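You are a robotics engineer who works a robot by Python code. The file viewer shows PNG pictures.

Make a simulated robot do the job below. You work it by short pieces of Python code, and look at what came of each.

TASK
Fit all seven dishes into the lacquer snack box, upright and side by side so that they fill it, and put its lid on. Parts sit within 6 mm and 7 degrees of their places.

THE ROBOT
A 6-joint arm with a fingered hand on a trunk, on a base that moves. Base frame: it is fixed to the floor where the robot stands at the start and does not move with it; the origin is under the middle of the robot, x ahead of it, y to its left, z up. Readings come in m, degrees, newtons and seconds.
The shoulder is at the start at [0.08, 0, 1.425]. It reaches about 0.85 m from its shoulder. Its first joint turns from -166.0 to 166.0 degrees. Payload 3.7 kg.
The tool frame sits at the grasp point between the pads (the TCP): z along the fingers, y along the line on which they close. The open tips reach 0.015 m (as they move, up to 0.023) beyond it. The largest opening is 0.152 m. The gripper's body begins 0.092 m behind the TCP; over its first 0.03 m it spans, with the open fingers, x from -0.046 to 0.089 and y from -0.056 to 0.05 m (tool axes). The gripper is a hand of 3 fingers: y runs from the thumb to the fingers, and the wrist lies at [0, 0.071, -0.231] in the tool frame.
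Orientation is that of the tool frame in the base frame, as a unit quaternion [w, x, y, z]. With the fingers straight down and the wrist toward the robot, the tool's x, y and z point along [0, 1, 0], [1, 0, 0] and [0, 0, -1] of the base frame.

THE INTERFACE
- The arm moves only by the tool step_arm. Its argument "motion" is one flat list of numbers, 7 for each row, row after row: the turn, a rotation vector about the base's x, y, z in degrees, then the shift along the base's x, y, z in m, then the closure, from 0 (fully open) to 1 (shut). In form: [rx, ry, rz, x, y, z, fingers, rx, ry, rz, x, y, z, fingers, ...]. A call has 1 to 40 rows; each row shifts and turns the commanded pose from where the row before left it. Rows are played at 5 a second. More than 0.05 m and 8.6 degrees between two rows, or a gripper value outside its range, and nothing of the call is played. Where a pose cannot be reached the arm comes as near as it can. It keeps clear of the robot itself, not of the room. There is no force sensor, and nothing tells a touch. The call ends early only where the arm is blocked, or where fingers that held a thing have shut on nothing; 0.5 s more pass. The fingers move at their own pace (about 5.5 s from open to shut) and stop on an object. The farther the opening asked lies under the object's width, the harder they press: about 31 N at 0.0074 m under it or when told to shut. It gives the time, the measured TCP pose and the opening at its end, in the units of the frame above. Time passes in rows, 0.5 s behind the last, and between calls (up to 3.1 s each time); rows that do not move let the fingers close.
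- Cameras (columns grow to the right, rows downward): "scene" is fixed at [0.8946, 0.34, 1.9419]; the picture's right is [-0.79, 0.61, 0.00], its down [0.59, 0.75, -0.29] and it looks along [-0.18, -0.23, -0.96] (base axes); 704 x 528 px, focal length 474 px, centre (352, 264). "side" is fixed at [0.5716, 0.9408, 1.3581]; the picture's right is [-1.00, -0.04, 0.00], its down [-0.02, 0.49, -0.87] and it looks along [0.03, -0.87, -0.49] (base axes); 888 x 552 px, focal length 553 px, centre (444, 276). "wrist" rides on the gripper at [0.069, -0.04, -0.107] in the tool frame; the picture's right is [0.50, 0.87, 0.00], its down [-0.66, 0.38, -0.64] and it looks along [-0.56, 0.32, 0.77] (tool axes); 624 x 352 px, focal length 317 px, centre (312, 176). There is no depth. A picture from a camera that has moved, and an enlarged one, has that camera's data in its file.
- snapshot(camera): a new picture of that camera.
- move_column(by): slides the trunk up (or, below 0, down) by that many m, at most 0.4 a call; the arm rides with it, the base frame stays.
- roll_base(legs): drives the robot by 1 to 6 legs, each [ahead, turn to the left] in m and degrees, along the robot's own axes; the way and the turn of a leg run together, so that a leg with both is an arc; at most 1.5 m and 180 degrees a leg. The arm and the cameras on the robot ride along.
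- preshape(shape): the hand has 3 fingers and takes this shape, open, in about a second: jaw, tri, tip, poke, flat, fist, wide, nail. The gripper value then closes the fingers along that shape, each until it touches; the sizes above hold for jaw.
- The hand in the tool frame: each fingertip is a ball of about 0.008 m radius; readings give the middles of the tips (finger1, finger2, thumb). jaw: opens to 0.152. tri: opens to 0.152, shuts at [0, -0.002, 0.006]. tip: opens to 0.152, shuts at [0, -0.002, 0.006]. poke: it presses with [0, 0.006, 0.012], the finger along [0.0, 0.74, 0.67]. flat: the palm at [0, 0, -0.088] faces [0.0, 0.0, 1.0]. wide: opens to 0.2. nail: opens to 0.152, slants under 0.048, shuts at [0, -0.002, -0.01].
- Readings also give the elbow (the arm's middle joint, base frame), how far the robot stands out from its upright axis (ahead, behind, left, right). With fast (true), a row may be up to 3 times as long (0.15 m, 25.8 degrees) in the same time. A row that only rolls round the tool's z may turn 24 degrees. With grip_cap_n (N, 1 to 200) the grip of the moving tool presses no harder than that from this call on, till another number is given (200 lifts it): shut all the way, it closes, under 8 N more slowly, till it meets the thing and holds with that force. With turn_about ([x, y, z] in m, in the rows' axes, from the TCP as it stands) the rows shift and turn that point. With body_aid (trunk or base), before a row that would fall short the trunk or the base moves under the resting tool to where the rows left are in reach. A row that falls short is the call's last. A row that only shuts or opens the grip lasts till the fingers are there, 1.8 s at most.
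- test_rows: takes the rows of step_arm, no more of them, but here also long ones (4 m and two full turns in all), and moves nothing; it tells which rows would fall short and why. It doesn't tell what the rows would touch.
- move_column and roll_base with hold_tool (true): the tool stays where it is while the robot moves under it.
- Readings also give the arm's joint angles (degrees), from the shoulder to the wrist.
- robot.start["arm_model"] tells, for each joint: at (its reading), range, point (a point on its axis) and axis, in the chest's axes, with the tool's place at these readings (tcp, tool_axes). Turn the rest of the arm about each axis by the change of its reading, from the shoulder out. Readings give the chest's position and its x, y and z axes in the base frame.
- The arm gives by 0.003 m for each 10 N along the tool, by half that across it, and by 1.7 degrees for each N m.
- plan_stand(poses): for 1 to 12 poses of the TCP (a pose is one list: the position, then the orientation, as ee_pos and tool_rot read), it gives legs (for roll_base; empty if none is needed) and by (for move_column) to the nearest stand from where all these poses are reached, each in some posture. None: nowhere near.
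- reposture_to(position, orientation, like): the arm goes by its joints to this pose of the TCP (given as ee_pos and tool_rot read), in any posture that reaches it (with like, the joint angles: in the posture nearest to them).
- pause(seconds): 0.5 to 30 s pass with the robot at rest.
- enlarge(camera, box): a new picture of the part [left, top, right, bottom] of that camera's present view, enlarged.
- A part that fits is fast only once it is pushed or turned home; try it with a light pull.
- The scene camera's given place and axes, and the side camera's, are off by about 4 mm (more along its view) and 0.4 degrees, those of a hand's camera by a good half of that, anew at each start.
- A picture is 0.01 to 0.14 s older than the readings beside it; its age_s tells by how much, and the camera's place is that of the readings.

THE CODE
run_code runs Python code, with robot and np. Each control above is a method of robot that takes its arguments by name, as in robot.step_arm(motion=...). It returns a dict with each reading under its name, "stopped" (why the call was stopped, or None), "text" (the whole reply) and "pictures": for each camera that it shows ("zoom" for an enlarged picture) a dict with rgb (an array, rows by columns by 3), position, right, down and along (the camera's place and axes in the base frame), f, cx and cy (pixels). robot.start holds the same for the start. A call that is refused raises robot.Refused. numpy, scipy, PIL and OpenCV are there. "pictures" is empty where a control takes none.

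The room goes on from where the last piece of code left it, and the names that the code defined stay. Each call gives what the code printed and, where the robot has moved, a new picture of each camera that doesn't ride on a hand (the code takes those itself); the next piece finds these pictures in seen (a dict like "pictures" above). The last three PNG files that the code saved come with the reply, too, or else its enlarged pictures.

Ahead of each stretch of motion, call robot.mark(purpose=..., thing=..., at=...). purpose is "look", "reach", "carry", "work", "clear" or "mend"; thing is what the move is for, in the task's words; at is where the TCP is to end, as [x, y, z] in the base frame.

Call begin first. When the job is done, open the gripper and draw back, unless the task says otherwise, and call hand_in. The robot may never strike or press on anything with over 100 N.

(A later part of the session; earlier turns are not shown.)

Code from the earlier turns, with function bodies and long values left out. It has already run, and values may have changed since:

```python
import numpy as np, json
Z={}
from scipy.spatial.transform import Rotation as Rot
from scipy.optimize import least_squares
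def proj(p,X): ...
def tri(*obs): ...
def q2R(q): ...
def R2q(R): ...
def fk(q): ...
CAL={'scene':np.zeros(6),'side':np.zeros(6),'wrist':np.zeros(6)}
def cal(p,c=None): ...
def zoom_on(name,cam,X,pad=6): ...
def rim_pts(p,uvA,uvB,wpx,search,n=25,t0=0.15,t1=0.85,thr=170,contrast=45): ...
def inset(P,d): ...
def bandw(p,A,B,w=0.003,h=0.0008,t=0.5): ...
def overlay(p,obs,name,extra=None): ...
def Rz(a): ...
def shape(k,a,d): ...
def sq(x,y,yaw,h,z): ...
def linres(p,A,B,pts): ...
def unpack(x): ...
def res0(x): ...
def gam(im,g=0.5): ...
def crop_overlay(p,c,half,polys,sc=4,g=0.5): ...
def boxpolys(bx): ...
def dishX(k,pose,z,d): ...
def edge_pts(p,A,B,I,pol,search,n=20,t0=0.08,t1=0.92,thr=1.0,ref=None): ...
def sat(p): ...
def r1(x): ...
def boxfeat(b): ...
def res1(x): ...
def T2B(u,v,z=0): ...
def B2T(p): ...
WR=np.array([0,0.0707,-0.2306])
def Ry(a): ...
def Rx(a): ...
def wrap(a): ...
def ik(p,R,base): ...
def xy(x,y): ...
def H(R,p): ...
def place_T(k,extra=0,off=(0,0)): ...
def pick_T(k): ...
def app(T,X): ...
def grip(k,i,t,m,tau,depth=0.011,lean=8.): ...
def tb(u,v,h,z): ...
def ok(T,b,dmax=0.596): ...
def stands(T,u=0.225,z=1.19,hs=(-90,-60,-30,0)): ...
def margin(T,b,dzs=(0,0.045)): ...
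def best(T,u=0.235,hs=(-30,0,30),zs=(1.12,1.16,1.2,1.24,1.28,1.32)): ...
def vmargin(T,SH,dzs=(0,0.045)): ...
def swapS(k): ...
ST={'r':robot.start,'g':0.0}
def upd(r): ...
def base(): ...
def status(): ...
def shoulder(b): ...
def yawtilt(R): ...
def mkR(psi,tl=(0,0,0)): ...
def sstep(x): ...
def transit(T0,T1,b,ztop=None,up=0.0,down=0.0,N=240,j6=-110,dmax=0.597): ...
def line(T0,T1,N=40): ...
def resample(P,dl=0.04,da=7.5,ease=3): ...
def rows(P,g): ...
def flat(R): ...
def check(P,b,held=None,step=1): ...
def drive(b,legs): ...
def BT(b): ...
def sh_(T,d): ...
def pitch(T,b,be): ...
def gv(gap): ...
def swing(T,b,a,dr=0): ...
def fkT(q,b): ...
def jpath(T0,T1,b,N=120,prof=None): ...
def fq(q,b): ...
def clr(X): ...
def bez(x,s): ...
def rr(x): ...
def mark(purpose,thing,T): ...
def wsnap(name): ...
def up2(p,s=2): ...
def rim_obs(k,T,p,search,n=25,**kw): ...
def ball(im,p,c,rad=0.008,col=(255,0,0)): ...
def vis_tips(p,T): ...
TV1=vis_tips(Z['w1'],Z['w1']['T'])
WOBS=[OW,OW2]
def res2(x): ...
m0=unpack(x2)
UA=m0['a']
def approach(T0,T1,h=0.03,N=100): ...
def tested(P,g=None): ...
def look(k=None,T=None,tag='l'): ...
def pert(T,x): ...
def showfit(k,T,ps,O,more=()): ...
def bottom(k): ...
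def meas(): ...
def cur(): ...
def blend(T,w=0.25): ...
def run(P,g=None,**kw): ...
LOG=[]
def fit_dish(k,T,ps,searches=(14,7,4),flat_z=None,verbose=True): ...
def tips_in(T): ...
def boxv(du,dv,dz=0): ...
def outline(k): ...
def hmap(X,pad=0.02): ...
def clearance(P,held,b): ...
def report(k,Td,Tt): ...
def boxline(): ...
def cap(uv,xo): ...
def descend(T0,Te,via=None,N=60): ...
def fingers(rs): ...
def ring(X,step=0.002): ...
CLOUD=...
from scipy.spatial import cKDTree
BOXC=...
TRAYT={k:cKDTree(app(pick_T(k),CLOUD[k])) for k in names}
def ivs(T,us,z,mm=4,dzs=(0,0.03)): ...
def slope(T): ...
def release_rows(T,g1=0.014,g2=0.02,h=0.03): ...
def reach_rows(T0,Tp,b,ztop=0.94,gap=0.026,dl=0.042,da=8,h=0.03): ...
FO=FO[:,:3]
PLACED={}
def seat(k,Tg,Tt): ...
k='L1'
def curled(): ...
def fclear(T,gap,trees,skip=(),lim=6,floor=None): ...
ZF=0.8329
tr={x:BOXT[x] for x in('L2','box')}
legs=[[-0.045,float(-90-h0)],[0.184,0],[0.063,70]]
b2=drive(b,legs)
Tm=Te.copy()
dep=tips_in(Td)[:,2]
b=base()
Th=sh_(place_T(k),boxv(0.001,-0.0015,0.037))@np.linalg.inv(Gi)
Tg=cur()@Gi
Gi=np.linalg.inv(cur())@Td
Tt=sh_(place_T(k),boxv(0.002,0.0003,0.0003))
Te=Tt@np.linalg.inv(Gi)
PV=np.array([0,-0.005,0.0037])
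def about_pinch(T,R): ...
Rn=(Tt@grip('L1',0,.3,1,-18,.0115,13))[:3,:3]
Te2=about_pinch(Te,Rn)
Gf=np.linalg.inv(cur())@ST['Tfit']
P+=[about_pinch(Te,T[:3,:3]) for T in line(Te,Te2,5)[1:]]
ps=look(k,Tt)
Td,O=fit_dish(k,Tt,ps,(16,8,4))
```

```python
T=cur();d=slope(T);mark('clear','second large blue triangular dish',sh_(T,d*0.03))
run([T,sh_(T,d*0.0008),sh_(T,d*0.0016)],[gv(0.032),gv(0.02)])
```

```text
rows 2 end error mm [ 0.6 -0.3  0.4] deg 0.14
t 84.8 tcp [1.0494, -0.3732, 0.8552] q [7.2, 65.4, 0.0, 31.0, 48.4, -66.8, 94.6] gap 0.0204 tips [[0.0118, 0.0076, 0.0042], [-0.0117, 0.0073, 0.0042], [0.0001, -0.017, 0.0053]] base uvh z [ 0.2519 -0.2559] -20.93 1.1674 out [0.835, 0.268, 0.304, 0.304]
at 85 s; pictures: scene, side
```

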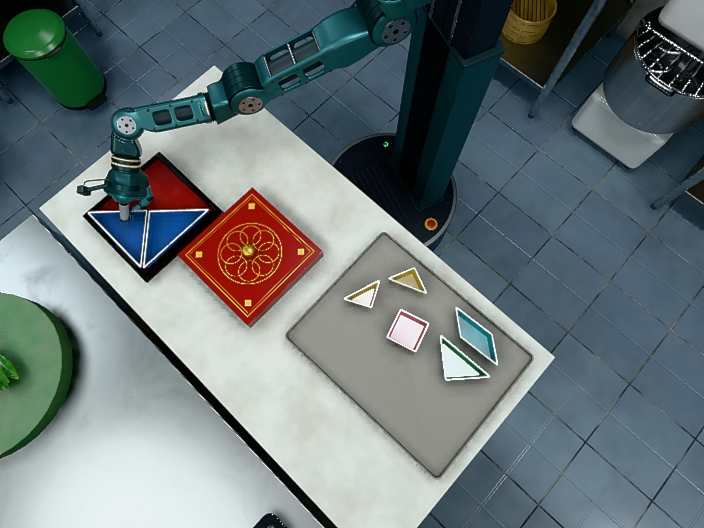

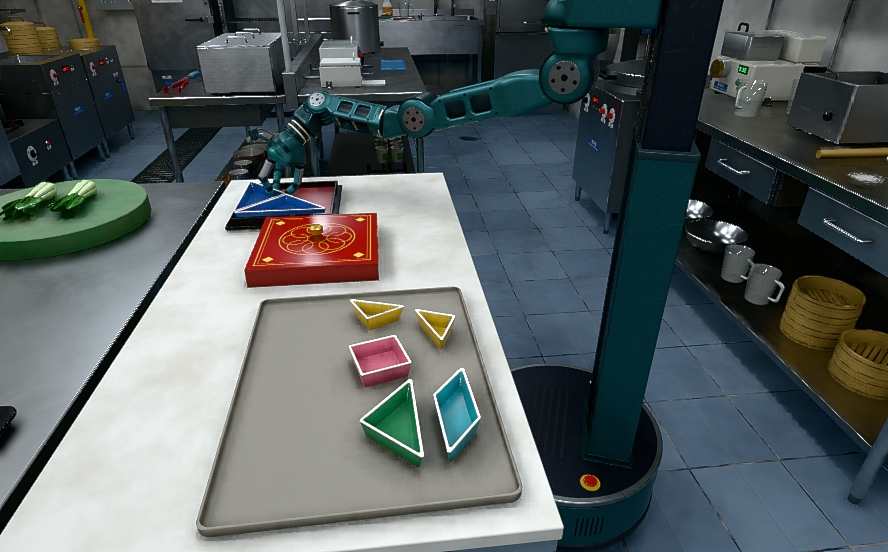

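```python
T=cur();run([T]+[sh_(T,d*x) for x in (0.004,0.011,0.02,0.03)],gv(0.026));seat('L1',Td,place_T('L1'));seat('L2',PLACED['L2'],place_T('L2'))
ST['boxtop']=0.861
k='P';b=base();Tp=pick_T(k)@grip('P',0,.47,1,-15,.012,8)
check([place_T(k)@grip('P',0,.47,1,-15,.012,l) for l in (8,18)],b)
HB=np.vstack([FO,[[0.089,-0.056,-0.107],[0.07,-0.04,-0.09],[0.046,0.05,-0.1],[-0.046,0.05,-0.1],[0,-0.056,-0.1]]])
Pa,ga=reach_rows(cur(),Tp,b,ztop=0.95,da=8.3);check(Pa,b,step=3);clearance(Pa,HB,b);tested(Pa,ga)
print([fclear(T,0.152*(1-x),{x_:TRAYT[x_] for x_ in ('P','M','Q','S2')},lim=10,floor=0.8234) for T,x in zip(Pa[-7:-1],ga[-7:-1])])
```

```text
rows 4 end error mm [-0.4  0.4  1.3] deg 0.11
t 86.2 tcp [1.046, -0.3761, 0.8862] q [7.5, 65.1, 0.0, 38.3, 46.5, -71.8, 99.9] gap 0.026 tips [[0.0195, 0.0106, 0.0061], [-0.0192, 0.0113, 0.0066], [0.0002, -0.0215, 0.0061]] base uvh z [ 0.2521 -0.2558] -20.93 1.1674 out [0.833, 0.268, 0.304, 0.304]
L1 seated: offset from place mm (u,v,z) [ 1.2 -0.5  0.1] rot deg [-0.  -0.1  0. ] bottom z [0.833  0.8332 0.833 ]
L2 seated: offset from place mm (u,v,z) [0.9 2.1 0.1] rot deg [-0.2 -0.   0.1] bottom z [0.8332 0.8328 0.8329]
0 uvz [ 0.944 -0.551  0.853] tilt 17 q [  -4.   63.   40.  -42.  -76. -101.] D 0.591 elz 1.04 
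1 uvz [ 0.944 -0.551  0.852] tilt 23 q [ -8.  59.  44. -53. -75. -98.] D 0.586 elz 1.02 
0 uvz [ 0.977 -0.531  0.885] tilt 22 q [  8.  65.  39.  47. -72. 100.] D 0.593 elz 1.06 
3 uvz [ 0.972 -0.47   0.912] tilt 22 q [  5.  67.  39.  52. -86.  92.] D 0.592 elz 1.07 
6 uvz [ 0.982 -0.401  0.93 ] tilt 28 q [  1.  70.  37.  57. -96.  75.] D 0.595 elz 1.08 
9 uvz [ 0.987 -0.338  0.941] tilt 37 q [  -4.   66.   46.   56. -104.   60.] D 0.583 elz 1.06 
12 uvz [ 0.99  -0.276  0.948] tilt 46 q [ -10.   61.   58.   51. -109.   44.] D 0.563 elz 1.03 
15 uvz [ 0.986 -0.21   0.95 ] tilt 54 q [ -17.   55.   70.   40. -111.   28.] D 0.535 elz 1.00 
18 uvz [ 0.971 -0.134  0.95 ] tilt 59 q [ -28.   51.   80.   23. -113.   13.] D 0.510 elz 0.98 
21 uvz [ 0.94  -0.054  0.95 ] tilt 59 q [ -41.   49.   85.    2. -115.   -1.] D 0.495 elz 0.97 
24 uvz [0.898 0.02  0.95 ] tilt 61 q [ -54.   47.   88.  -21. -113.  -16.] D 0.486 elz 0.96 
27 uvz [0.848 0.088 0.95 ] tilt 64 q [ -67.   43.   90.  -40. -106.  -30.] D 0.480 elz 0.94 
30 uvz [0.795 0.143 0.947] tilt 61 q [ -76.   42.   88.  -53. -102.  -47.] D 0.484 elz 0.94 
33 uvz [0.752 0.179 0.939] tilt 48 q [ -81.   47.   83.  -57. -102.  -68.] D 0.502 elz 0.96 
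36 uvz [0.713 0.206 0.928] tilt 32 q [ -84.   53.   73.  -55. -102.  -87.] D 0.528 elz 0.99 
39 uvz [0.666 0.234 0.911] tilt 19 q [ -87.   56.   66.  -49.  -98. -104.] D 0.545 elz 1.01 
42 uvz [0.605 0.262 0.885] tilt 17 q [ -91.   50.   75.  -38.  -90. -120.] D 0.522 elz 0.97 
45 uvz [0.601 0.265 0.854] tilt 17 q [ -91.   47.   74.  -36.  -85. -119.] D 0.525 elz 0.96 
48 uvz [0.603 0.265 0.844] tilt 17 q [ -91.   46.   73.  -37.  -84. -118.] D 0.528 elz 0.96 
49 uvz [0.603 0.265 0.844] tilt 17 q [ -91.   46.   73.  -37.  -84. -118.] D 0.528 elz 0.96 
clear mm [10, 22, 30, 37, 43, 48, 53, 57, 60, 66, 69, 72, 75, 77, 78, 76, 74, 72, 71, 69, 68, 83, 77, 75, 74, 65, 57, 51, 49, 51, 57, 66, 73, 70, 67, 63, 60, 56, 52, 46, 39, 30, 21, 9, -1, -10, -16, -19, -20, -20] elbow 0.052 max joint step [5. 3. 0. 6. 7. 5. 7.] J6 min -115 J7 max 120
[{'P': 9.6}, {'P': 4.6}, {'P': 2.5}, {'P': 2.5, 'floor': 4.9}, {'P': 2.5, 'floor': 1.9}, {'P': 2.5, 'floor': 0.9}]
at 86 s; pictures: scene, side, 181_zoom.png, 182_zoom.png, 183_zoom.png
```

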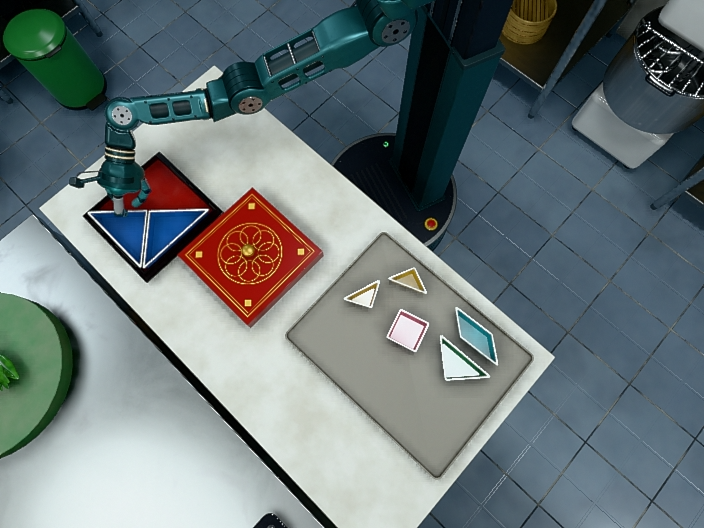

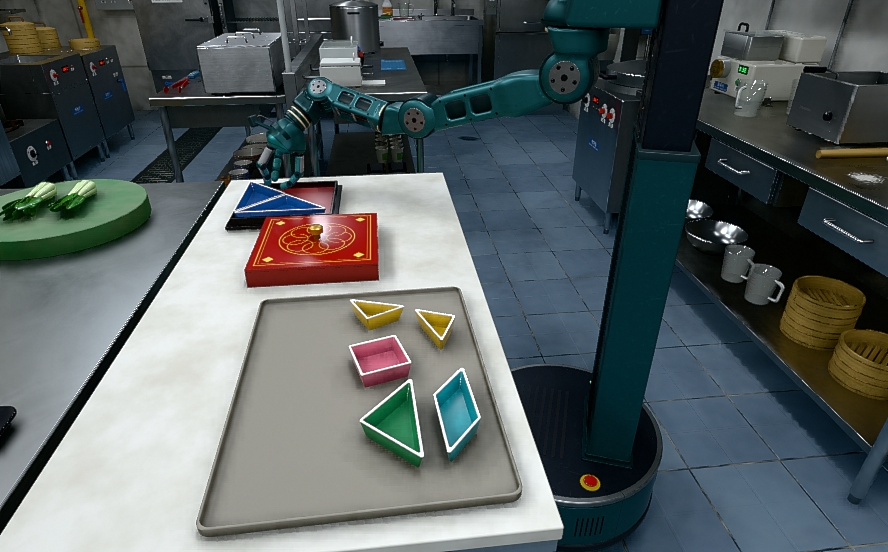

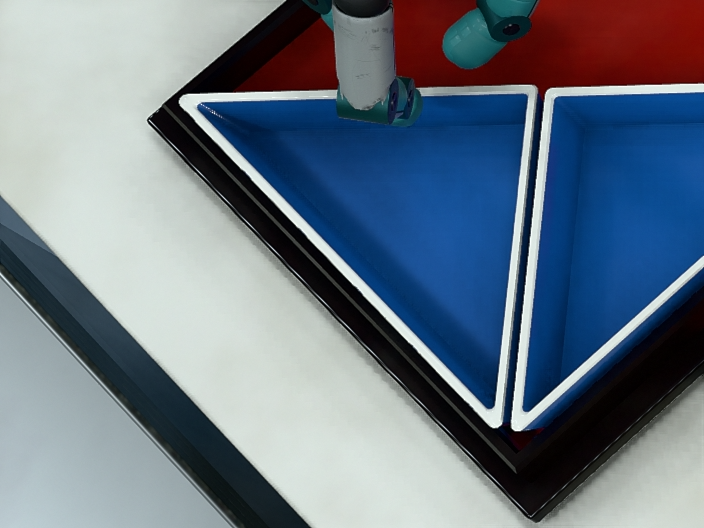

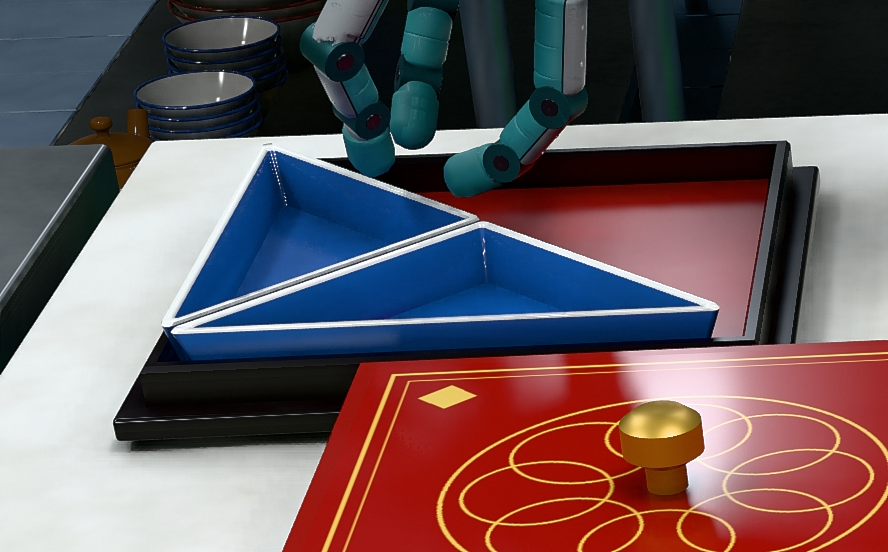

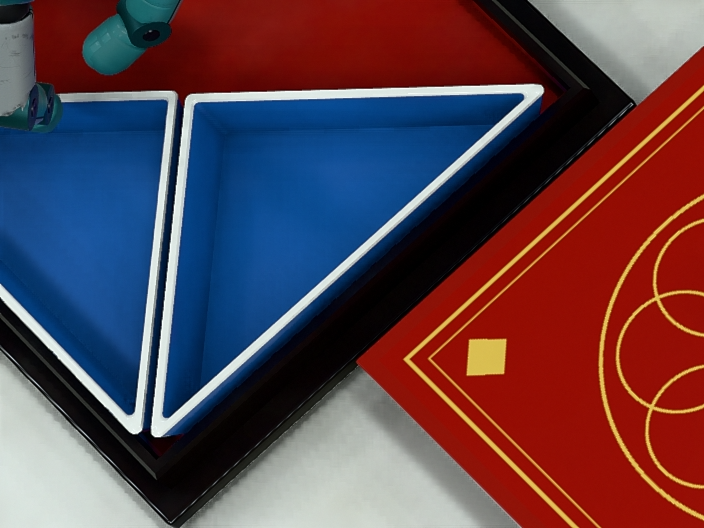

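```python
from math import comb
def plan(T0,T1,b,pts,zc=0.918,deg=5,N=31,j6=-110.5,sl=1.0):
    q0=ik(T0[:3,3],T0[:3,:3],b)[0];q1=ik(T1[:3,3],T1[:3,:3],b)[0];X0=app(T0,pts);X1=app(T1,pts)
    def Q(x,n):
        Cp=np.linspace(q0,q1,deg+1);Cp[1:-1]+=np.insert(x.reshape(deg-1,6),2,0,axis=1)*30;s=np.linspace(0,1,n)[:,None]
        return sum(comb(deg,i)*s**i*(1-s)**(deg-i)*Cp[i] for i in range(deg+1))
    j4=min(31,q0[3],q1[3]);j6=min(j6,q0[5],q1[5])
    def rs(x):
        q=Q(x,N);P=[fq(a,b) for a in q];X=np.array([app(T,pts) for T in P]);c=np.array([T[:3,3] for T in P]);w=np.array([app(T,WR) for T in P]);Rm=np.array([T[:3,:3] for T in P])
        zm=np.minimum(zc,np.minimum(X0[:,2].min()+sl*np.linalg.norm((X-X0)[...,:2],axis=2),X1[:,2].min()+sl*np.linalg.norm((X-X1)[...,:2],axis=2)))
        return np.r_[np.diff(c,axis=0).ravel(),0.4*np.diff(w,axis=0).ravel(),0.1*np.diff(Rm,axis=0).ravel(),0.001*np.diff(q,axis=0).ravel(),1.5*np.diff(c,2,axis=0).ravel(),0.15*np.maximum(c[:,2]-0.97,0),
                     8*np.minimum((X[...,2]-zm).min(1),0),0.03*np.minimum(q[:,5]-j6,0),0.03*np.minimum(q[:,3]-j4,0),0.03*np.maximum(abs(q[:,6])-168,0)]
    f=least_squares(rs,np.zeros(6*(deg-1)),max_nfev=60)
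    P=[fq(a,b) for a in Q(f.x,200)];P[0]=T0.copy();P[-1]=T1.copy();return P
def reach_rows(T0,Tp,b,gap=0.026,dl=0.044,da=8.3,h=0.032,g2=0.018):
    d=slope(Tp);P=resample(plan(T0,sh_(Tp,d*h),b,HB,0.925),dl,da,ease=2)+[sh_(Tp,d*x) for x in (0.021,0.011,0.004,0.001,0)]
    return P,[gv(gap)]*(len(P)-5)+[gv(g2)]*4
import time;t_=time.time()
Pa,ga=reach_rows(cur(),Tp,b);print(time.time()-t_);check(Pa,b,step=3);clearance(Pa,HB,b)
```

```text
2.2545576095581055
0 uvz [ 0.977 -0.531  0.885] tilt 22 q [  8.  65.  39.  47. -72. 100.] D 0.593 elz 1.06 
3 uvz [ 0.985 -0.499  0.917] tilt 25 q [  4.  66.  44.  44. -82.  92.] D 0.585 elz 1.06 
6 uvz [ 0.996 -0.442  0.943] tilt 32 q [ -2.  65.  53.  39. -93.  79.] D 0.572 elz 1.05 
9 uvz [ 1.007 -0.375  0.951] tilt 41 q [  -9.   61.   61.   33. -100.   64.] D 0.556 elz 1.04 
12 uvz [ 1.012 -0.299  0.951] tilt 50 q [ -16.   57.   69.   26. -104.   47.] D 0.538 elz 1.01 
15 uvz [ 1.005 -0.218  0.951] tilt 58 q [ -24.   53.   76.   19. -106.   28.] D 0.520 elz 0.99 
18 uvz [ 0.985 -0.135  0.954] tilt 64 q [ -31.   49.   83.   12. -107.    9.] D 0.502 elz 0.97 
21 uvz [ 0.95  -0.055  0.958] tilt 67 q [ -38.   46.   88.    5. -107.  -10.] D 0.484 elz 0.95 
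24 uvz [0.901 0.022 0.962] tilt 68 q [ -45.   44.   93.   -1. -107.  -29.] D 0.469 elz 0.95 
27 uvz [0.842 0.092 0.964] tilt 65 q [ -53.   43.   96.   -7. -106.  -48.] D 0.458 elz 0.94 
30 uvz [0.776 0.154 0.962] tilt 58 q [ -62.   44.   97.  -12. -104.  -66.] D 0.455 elz 0.94 
33 uvz [0.707 0.207 0.95 ] tilt 49 q [ -71.   45.   95.  -18. -101.  -84.] D 0.462 elz 0.95 
36 uvz [0.647 0.246 0.925] tilt 36 q [ -81.   47.   89.  -26.  -97. -101.] D 0.482 elz 0.96 
39 uvz [0.606 0.264 0.889] tilt 21 q [ -89.   48.   80.  -34.  -90. -116.] D 0.510 elz 0.96 
42 uvz [0.6   0.265 0.865] tilt 17 q [ -91.   48.   75.  -37.  -87. -120.] D 0.522 elz 0.96 
45 uvz [0.603 0.265 0.845] tilt 17 q [ -91.   46.   73.  -37.  -84. -118.] D 0.527 elz 0.96 
46 uvz [0.603 0.265 0.844] tilt 17 q [ -91.   46.   73.  -37.  -84. -118.] D 0.528 elz 0.96 
clear mm [10, 16, 28, 42, 53, 61, 67, 72, 75, 78, 80, 86, 82, 78, 76, 74, 72, 69, 67, 66, 65, 66, 81, 76, 78, 75, 74, 73, 74, 75, 78, 81, 85, 86, 78, 69, 59, 48, 36, 23, 15, 11, 0, -9, -16, -19, -20] elbow 0.057 max joint step [3. 2. 0. 3. 3. 5. 6.] J6 min -107 J7 max 121
at 86 s; pictures: none, as the robot has not moved
```

```python
def go_pinch(k,Tp,thing,cap,h=0.032):
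    b=base();Pa,ga=reach_rows(cur(),Tp,b,dl=0.046,da=8.55,h=h);Pa+= [Tp,Tp];ga+=[ga[-1],1];clearance(Pa,HB,b);tested(Pa,ga);mark('reach',thing,Tp)
    if len(Pa)>41:
        run(Pa[:-7],ga[:-7]);run([cur()]+Pa[-7:],ga[-7:],grip_cap_n=cap)
    else: run(Pa,ga,grip_cap_n=cap)
    upd(robot.pause(seconds=0.5));status()
    ps=look(k,pick_T(k));Td,O=fit_dish(k,pick_T(k),ps,(16,8,4));showfit(k,Td,ps[:2],O);print('bottom',app(Td,bottom(k))[:,2],'depth',tips_in(Td)[:,2]);return Td
Td=go_pinch('P',Tp,'teal parallelogram dish',16)
```

```text
clear mm [10, 17, 28, 43, 54, 63, 69, 73, 76, 79, 84, 83, 80, 77, 74, 73, 69, 67, 66, 65, 66, 81, 76, 77, 75, 73, 73, 74, 77, 80, 83, 87, 81, 72, 61, 50, 37, 24, 15, 11, 0, -9, -16, -19, -20, -20, -20] elbow 0.057 max joint step [3. 2. 0. 4. 3. 5. 7.] J6 min -107 J7 max 121
rows 39 end error mm [-1.1 -0.4 -0.5] deg 0.34
t 94.6 tcp [0.55, 0.3524, 0.875] q [-90.9, 48.2, 0.0, 76.2, -36.5, -88.3, -120.5] gap 0.026 tips [[0.0195, 0.0106, 0.0061], [-0.0192, 0.0113, 0.0066], [0.0002, -0.0215, 0.0061]] base uvh z [ 0.2522 -0.2555] -20.93 1.1674 out [0.268, 0.268, 0.642, 0.304]
rows 7 end error mm [-1.9 -0.8  2.3] deg 0.32
t 96.3 tcp [0.5537, 0.3531, 0.8458] q [-90.5, 46.1, 0.0, 73.7, -36.5, -84.2, -117.9] gap 0.0172 tips [[0.0058, 0.0045, 0.0019], [-0.0057, 0.0045, 0.0023], [-0.0004, -0.0115, 0.0042]] base uvh z [ 0.2517 -0.2561] -20.93 1.1675 out [0.268, 0.268, 0.64, 0.304]
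t 96.8 tcp [0.5536, 0.353, 0.8459] q [-90.5, 46.0, 0.0, 73.7, -36.5, -84.2, -117.9] gap 0.0163 tips [[0.0058, 0.0045, 0.0019], [-0.0057, 0.0045, 0.0023], [-0.0004, -0.0115, 0.0042]] base uvh z [ 0.2515 -0.2562] -20.93 1.1674 out [0.268, 0.268, 0.64, 0.304]
P pts {'wrist': [(0, 25), (1, 20), (2, 3), (3, 24)], 'side': [(0, 21), (1, 25), (2, 25), (3, 10)], 'scene': [(0, 13), (1, 25), (2, 25)]} median res 0.13 pos [0.5755 0.3885 0.8516] yaw 102.1 tilt 0.4 tool seen-cmd mm [ 0.4 -1.5  1.7]
bottom [0.8245 0.8238 0.8234 0.8241] depth [-0.0101 -0.0074 -0.0084]
at 97 s; pictures: scene, side, a.png, b.png
```

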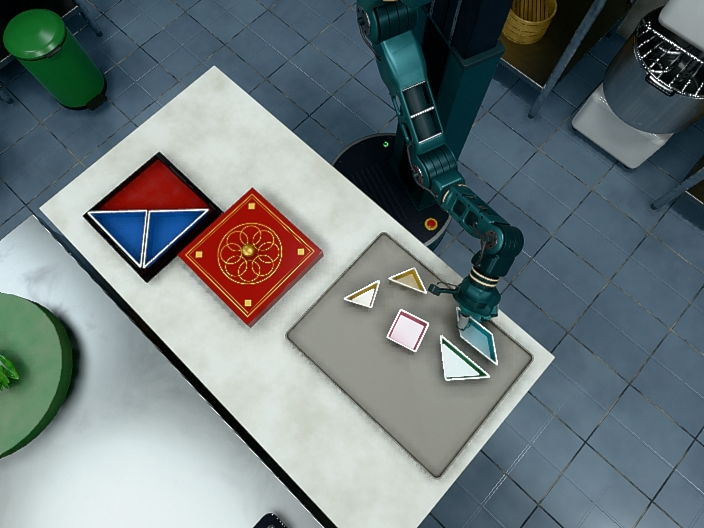

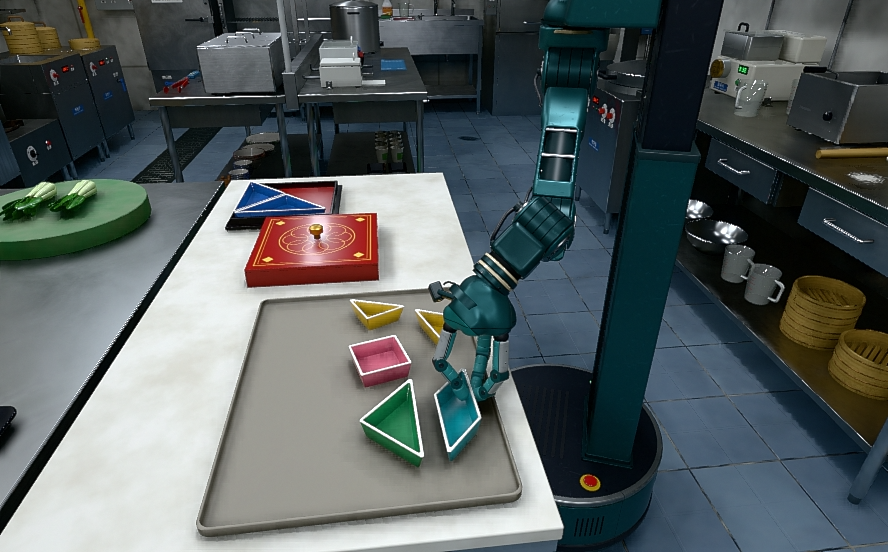

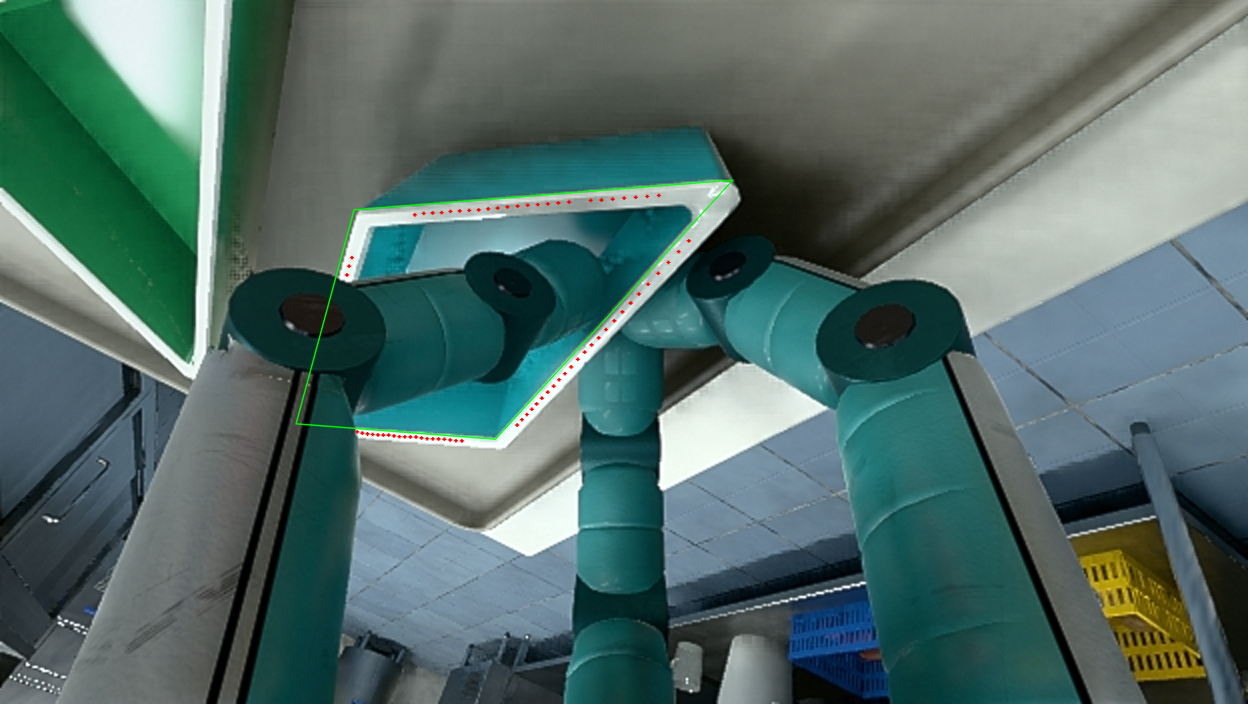

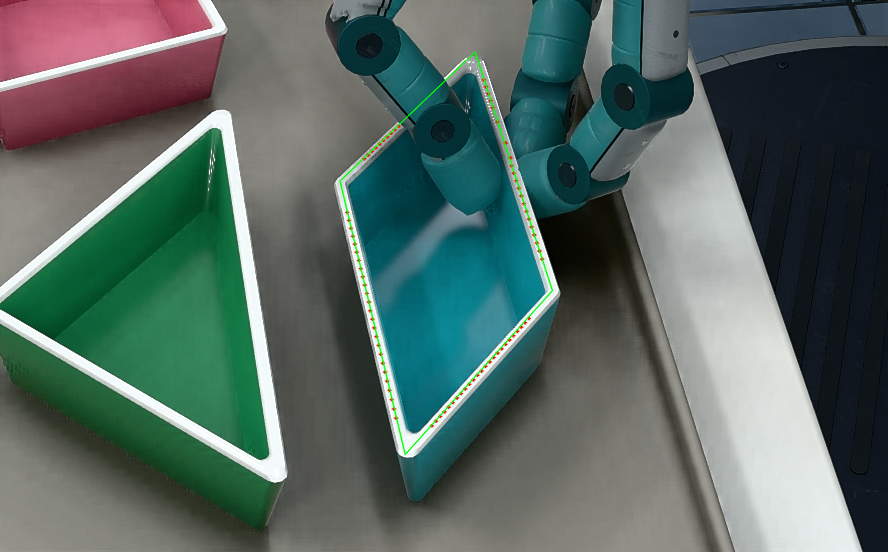

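```python
def lift(k,Td,thing,h=0.042,ex=0):
    Gi=np.linalg.inv(cur())@Td;mark('carry',thing,place_T(k,ex)@np.linalg.inv(Gi))
    run(resample(line(cur(),sh_(cur(),[0,0,h])),0.011,ease=2))
    Tg=cur()@Gi;ps=look(k,sh_(Tg,[0,0,-0.004]));Td,O=fit_dish(k,Tg,ps,(40,20,10,4));showfit(k,Td,ps[:2],O);print('bottom',app(Td,bottom(k))[:,2],'depth',tips_in(Td)[:,2]);return Td
Td=lift(k,Td,'teal parallelogram dish')
Gi=np.linalg.inv(cur())@Td;check([place_T(k)@np.linalg.inv(Gi)],base())
```

```text
rows 6 end error mm [-0.5  0.9 -2.3] deg 0.44
t 98.3 tcp [0.5546, 0.3546, 0.8838] q [-90.4, 49.5, 0.0, 75.9, -36.2, -88.9, -121.4] gap 0.016 tips [[0.0058, 0.0045, 0.0019], [-0.006, 0.0024, 0.0025], [0.0007, -0.0124, 0.0043]] base uvh z [ 0.2522 -0.2554] -20.93 1.1674 out [0.268, 0.268, 0.641, 0.304]
P pts {'wrist': [(0, 25), (1, 17), (2, 5), (3, 22)], 'side': [(0, 19), (1, 25), (2, 25), (3, 8)], 'scene': [(0, 13), (1, 25), (2, 25), (3, 3)]} median res 0.14 pos [0.5771 0.3902 0.8851] yaw 102.6 tilt 7.0 tool seen-cmd mm [ 1.6 -0.1 -4.4]
bottom [0.8646 0.8581 0.8507 0.8572] depth [-0.0135 -0.0099 -0.0102]
0 uvz [ 0.943 -0.55   0.856] tilt 23 q [  -6.   56.   52.  -47.  -76. -101.] D 0.573 elz 1.00
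at 98 s; pictures: scene, side, a.png, b.png
```

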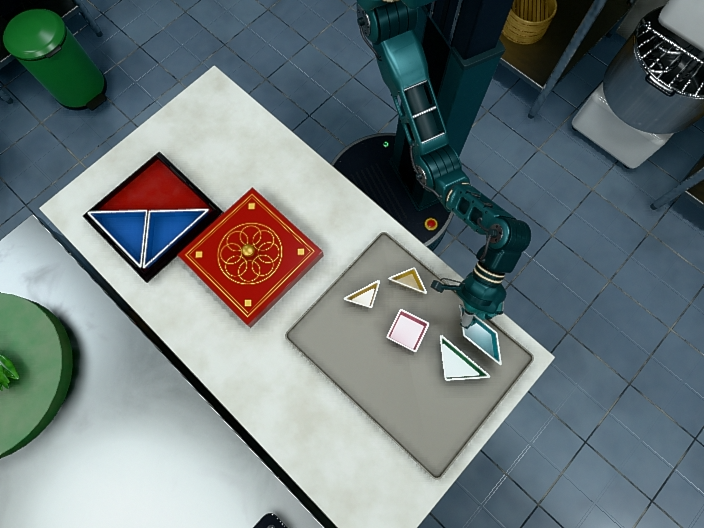

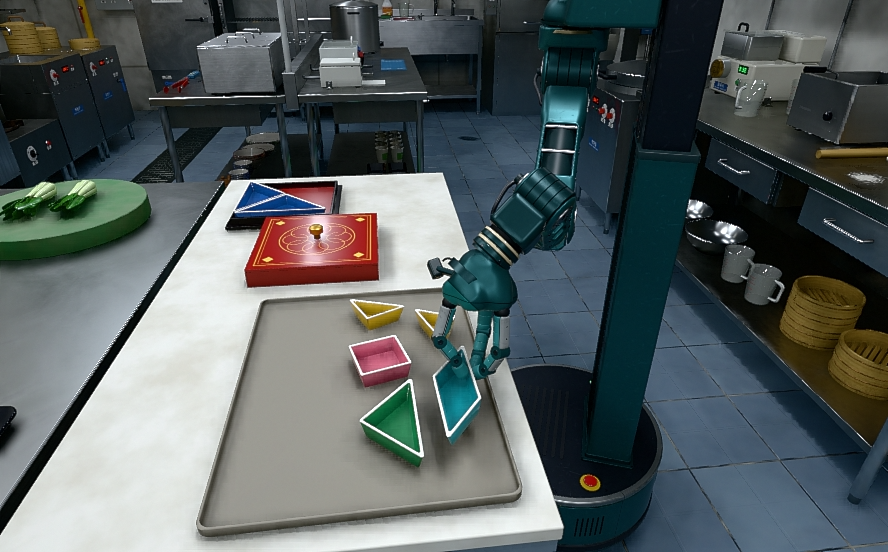

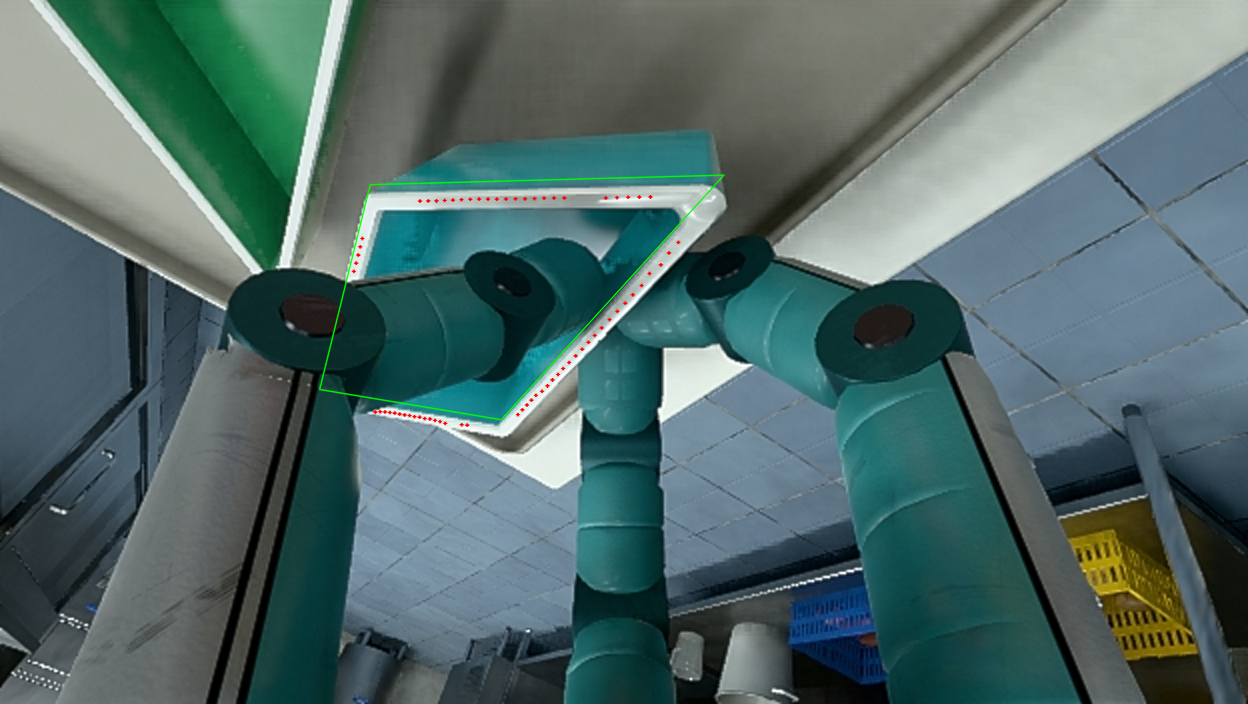

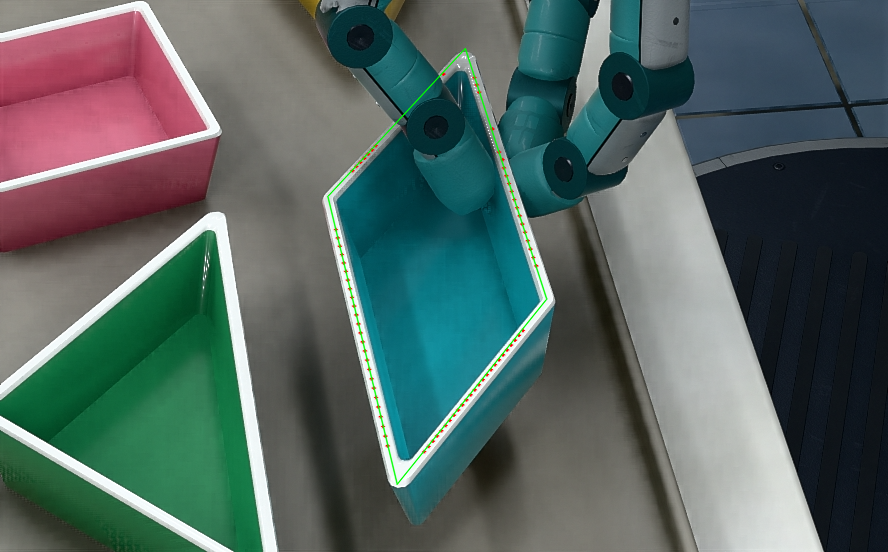

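```python
def recal():
    LG=[(k_,T_,[o for o in O_ if o[2]['cam']=='wrist']) for k_,T_,O_,_,_ in LOG];LG=[l for l in LG if l[2]]
    def rs(x):
        r=[x[:6]/np.array([.003]*3+[.005]*3),x[6:9]/0.0015]
        for n_,(k_,T_,O_) in enumerate(LG):
            e=x[9+3*n_:12+3*n_];r.append(e/0.0008);X=app(T_,shape(k_,UA,m0['d'])-[0,0,0.0004])+x[6:9]+e
            for _,i,p,pts in O_: r.append(linres(cal(p,x[:6]),X[i],X[(i+1)%len(X)],pts)/6)
        for O_ in WOBS:
            for k_,i,p,pts in O_:
                if len(pts)>5 and k_!='L2': X=app(pick_T(k_),shape(k_,UA,m0['d'])-[0,0,0.0004])+x[6:9];r.append(linres(cal(p,x[:6]),X[i],X[(i+1)%len(X)],pts)/12)
        r.append((proj(cal(Z['w1z'],x[:6]),TV1)*2-[(868,218),(617,547),(362,219)]).ravel()/8)
        return np.concatenate(r)
    f=least_squares(rs,np.r_[CAL['wrist'],np.zeros(3+3*len(LG))],loss='soft_l1',x_scale=0.001);print('wrist',CAL['wrist'],'->',f.x[:6],'robot-camera offset',f.x[6:9],'tips res',f.fun[-6:],'pose noise',f.x[9:].std());return f.x[:9]
xr=recal();CAL['wrist']=xr[:6].copy()
def carry(k,Td,thing,off=(0,0),ex=0,h=0.037,joint=False):
    Gi=np.linalg.inv(cur())@Td;b=base();Th=sh_(place_T(k,ex),boxv(*off,h))@np.linalg.inv(Gi)
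    if joint: P=resample(plan(cur(),Th,b,np.vstack([HB,app(Gi,bottom(k)),app(Gi,shape(k,UA,0))]),0.922),0.04,7.5,ease=2)
    else: P=resample(transit(cur(),Th,b,ztop=0.952,up=0.028,down=0.022),0.04,5.5,ease=3)
    clearance(P,app(Gi,outline(k)),b);tested(P);mark('carry',thing,place_T(k,ex)@np.linalg.inv(Gi));run(P)
    Tg=cur()@Gi;ps=look(k,Tg);Td,O=fit_dish(k,Tg,ps,(14,8,4));showfit(k,Td,ps,O,boxline());report(k,Td,place_T(k,ex));print('depth',tips_in(Td)[:,2]);return Td
Td=carry(k,Td,'teal parallelogram dish',(-0.002,0))
```

```text
wrist [ 0.0015  0.0017  0.0019  0.0068 -0.0002  0.002 ] -> [ 0.0014  0.0013  0.0007  0.0088 -0.0013  0.0023] robot-camera offset [-0.0008  0.001   0.0014] tips res [ 0.3261  1.4578 -0.3099  0.5063  0.8414  1.3887] pose noise 0.0006639179970425792
clear mm [-1, 8, 25, 35, 45, 52, 58, 63, 66, 68, 68, 69, 69, 70, 67, 66, 67, 68, 68, 68, 68, 64, 60, 57, 52, 46, 39, 31, 18, 8] elbow 0.092 max joint step [3. 2. 0. 1. 0. 2. 1.] J6 min -93 J7 max 124
rows 29 end error mm [-0.8 -1.6 -2.1] deg 0.28
t 104.6 tcp [1.0128, -0.402, 0.8909] q [-5.9, 57.3, 0.0, 56.7, -46.2, -79.6, -105.7] gap 0.0159 tips [[0.0058, 0.0045, 0.0019], [-0.006, 0.0024, 0.0025], [0.0007, -0.0124, 0.0043]] base uvh z [ 0.2523 -0.2558] -20.93 1.1674 out [0.777, 0.268, 0.304, 0.304]
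P pts {'wrist': [(0, 24), (1, 18), (3, 25)], 'side': [(0, 3), (1, 24), (2, 19)], 'scene': [(0, 5), (1, 25)]} median res 0.11 pos [ 1.0481 -0.4257  0.8969] yaw 8.7 tilt 0.5 tool seen-cmd mm [-1.2 -3.5 -5. ]
offset from place mm (u,v,z) [-2.2 -1.1 36.3] rot deg [-0.4  0.4  0.1] bottom z [0.8696 0.8689 0.8689 0.8695]
depth [-0.0142 -0.0105 -0.0108]
at 105 s; pictures: scene, side, a.png, b.png, c.png
```

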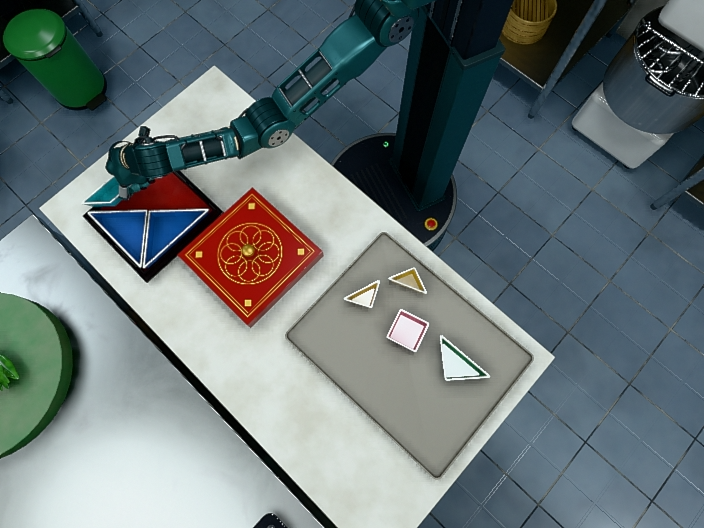

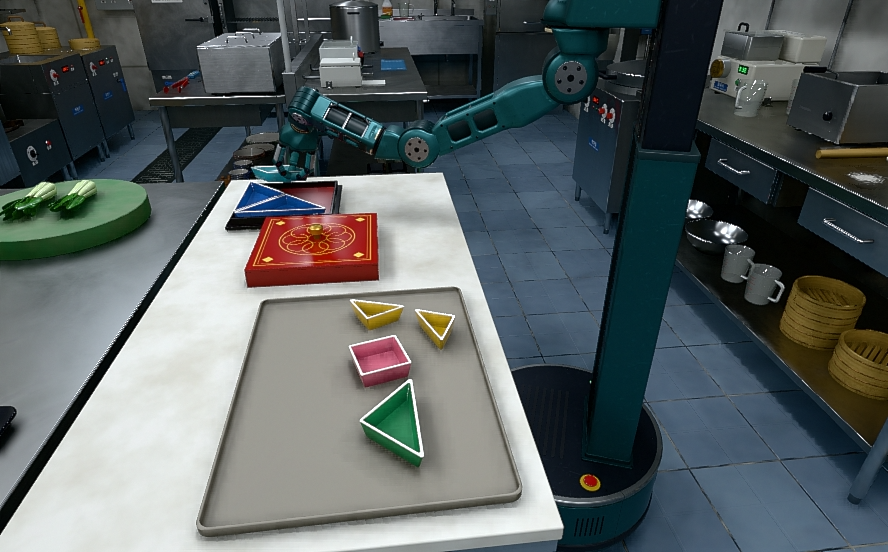

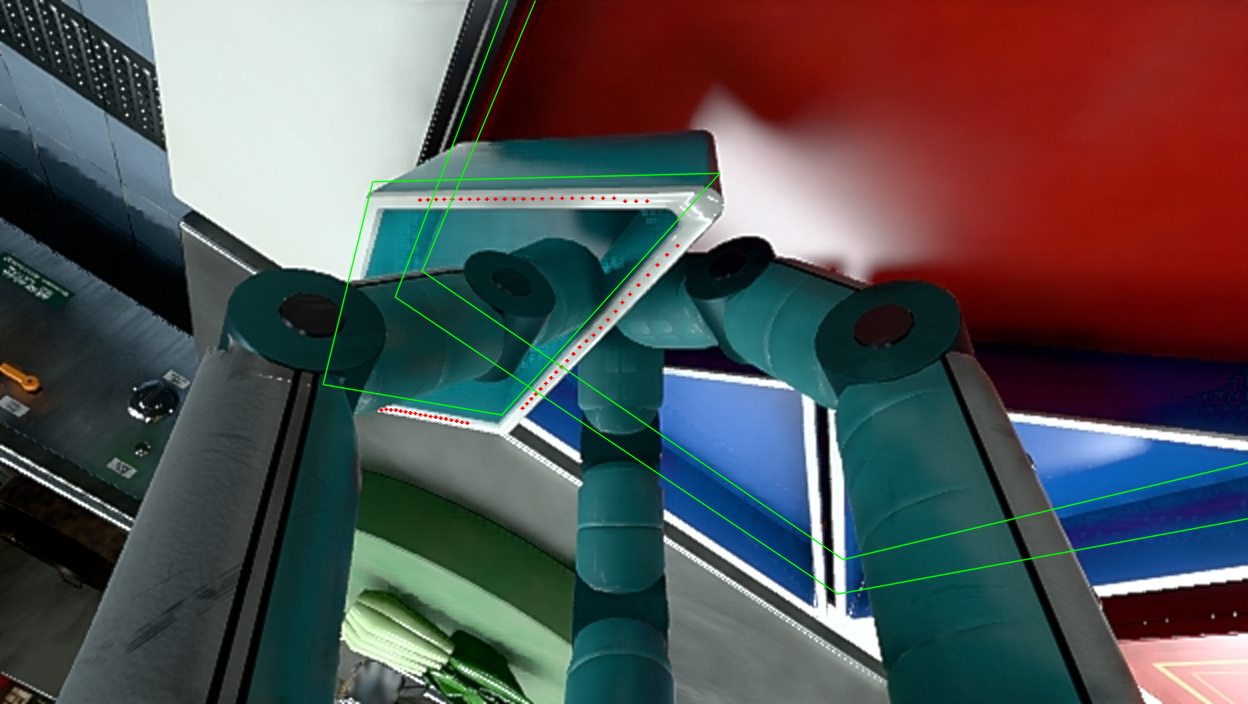

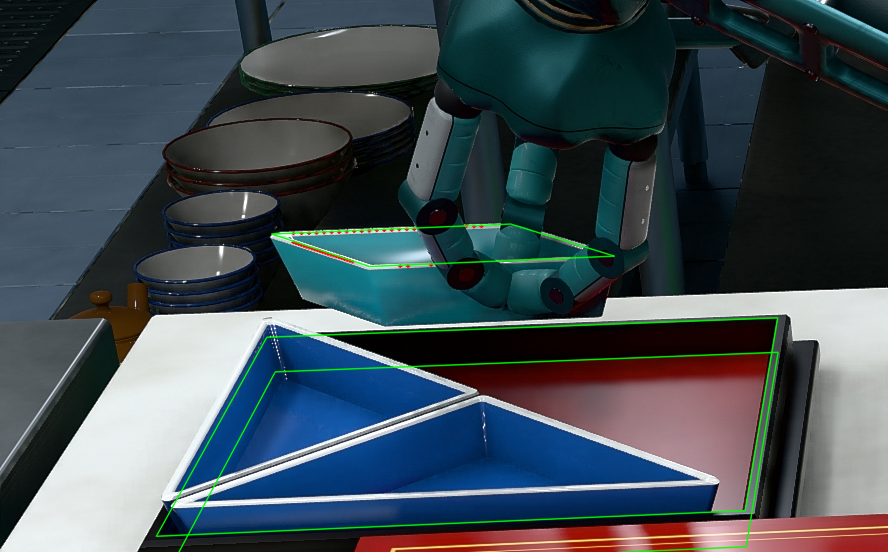

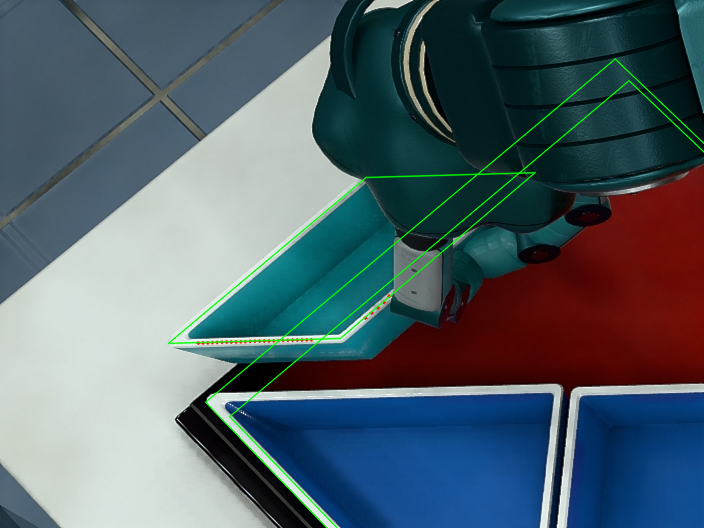

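```python
def trees(): 
    t={x:cKDTree(app(T_,CLOUD[x])) for x,T_ in PLACED.items()};t['box']=BOXC;return t
def set_down(k,Td,off,via,Gn=None,ex=0,dz=0.0002,go=True):
    Gi=np.linalg.inv(cur())@Td;Tt=sh_(place_T(k,ex),boxv(*off,dz));Te=Tt@np.linalg.inv(Gi);Gf=np.linalg.inv(cur())@line(cur(),ST['Tfit'],3)[1]
    P=resample(descend(cur(),Te,boxv(*via)),0.008,2,ease=2);Te2=Te
    if Gn is not None:
        Te2=about_pinch(Te,(Tt@Gn)[:3,:3]);a=np.degrees(Rot.from_matrix(Te2[:3,:3]@Te[:3,:3].T).magnitude());print('untilt %.1f'%a)
        P+=[about_pinch(Te,T[:3,:3]) for T in line(Te,Te2,int(a/2.5)+2)[1:]]
    check([Te,Te2],base());t=trees();c=[fclear(Te@Gf,0,t,lim=12,floor=ZF)]+[fclear(Te2@Gf,g,t,lim=12,floor=ZF) for g in (0,.028)];print(c)
    if not go or min([9]+list(c[0].values())+list(c[1].values()))<0.5: print('NOT MOVED');return Td
    tested(P);run(P)
    ps=look(k,Tt);Td,O=fit_dish(k,Tt,ps,(7,4,3));showfit(k,Td,ps,O);report(k,Td,place_T(k,ex));print('depth',tips_in(Td)[:,2]);return Td
Td=set_down(k,Td,(0.0013,-0.0017),(-0.003,0.0015),grip('P',0,.47,1,-16,.012,9))
```

```text
untilt 5.4
0 uvz [ 0.944 -0.551  0.856] tilt 23 q [  -6.   56.   52.  -47.  -76. -101.] D 0.574 elz 1.00 
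1 uvz [ 0.944 -0.551  0.857] tilt 18 q [  -5.   61.   44.  -43.  -76. -102.] D 0.586 elz 1.03 
[{'L1': 10.5, 'floor': 7.1}, {'L1': 11.1, 'floor': 7.9}, {'L1': 6.7, 'floor': 0.2}]
rows 10 end error mm [-0.3 -1.1  1.4] deg 0.36
t 107.1 tcp [1.0169, -0.4021, 0.8582] q [-4.7, 61.5, 0.0, 42.6, -43.4, -75.8, -101.4] gap 0.0159 tips [[0.0058, 0.0045, 0.0019], [-0.006, 0.0024, 0.0025], [0.0007, -0.0124, 0.0043]] base uvh z [ 0.252  -0.2558] -20.93 1.1675 out [0.784, 0.268, 0.304, 0.304]
P pts {'wrist': [(0, 25), (1, 21), (2, 4), (3, 17)], 'side': [(1, 25), (2, 18)], 'scene': [(0, 4), (1, 25)]} median res 0.14 pos [ 1.0521 -0.4268  0.8614] yaw 8.5 tilt 1.6 tool seen-cmd mm [-1.9 -4.3 -2.6]
offset from place mm (u,v,z) [ 1.6 -2.7  0.8] rot deg [ 1.6  0.2 -0.1] bottom z [0.8345 0.8342 0.8328 0.8332]
depth [-0.0119 -0.0089 -0.0096]
at 107 s; pictures: scene, side, a.png, b.png, c.png
```

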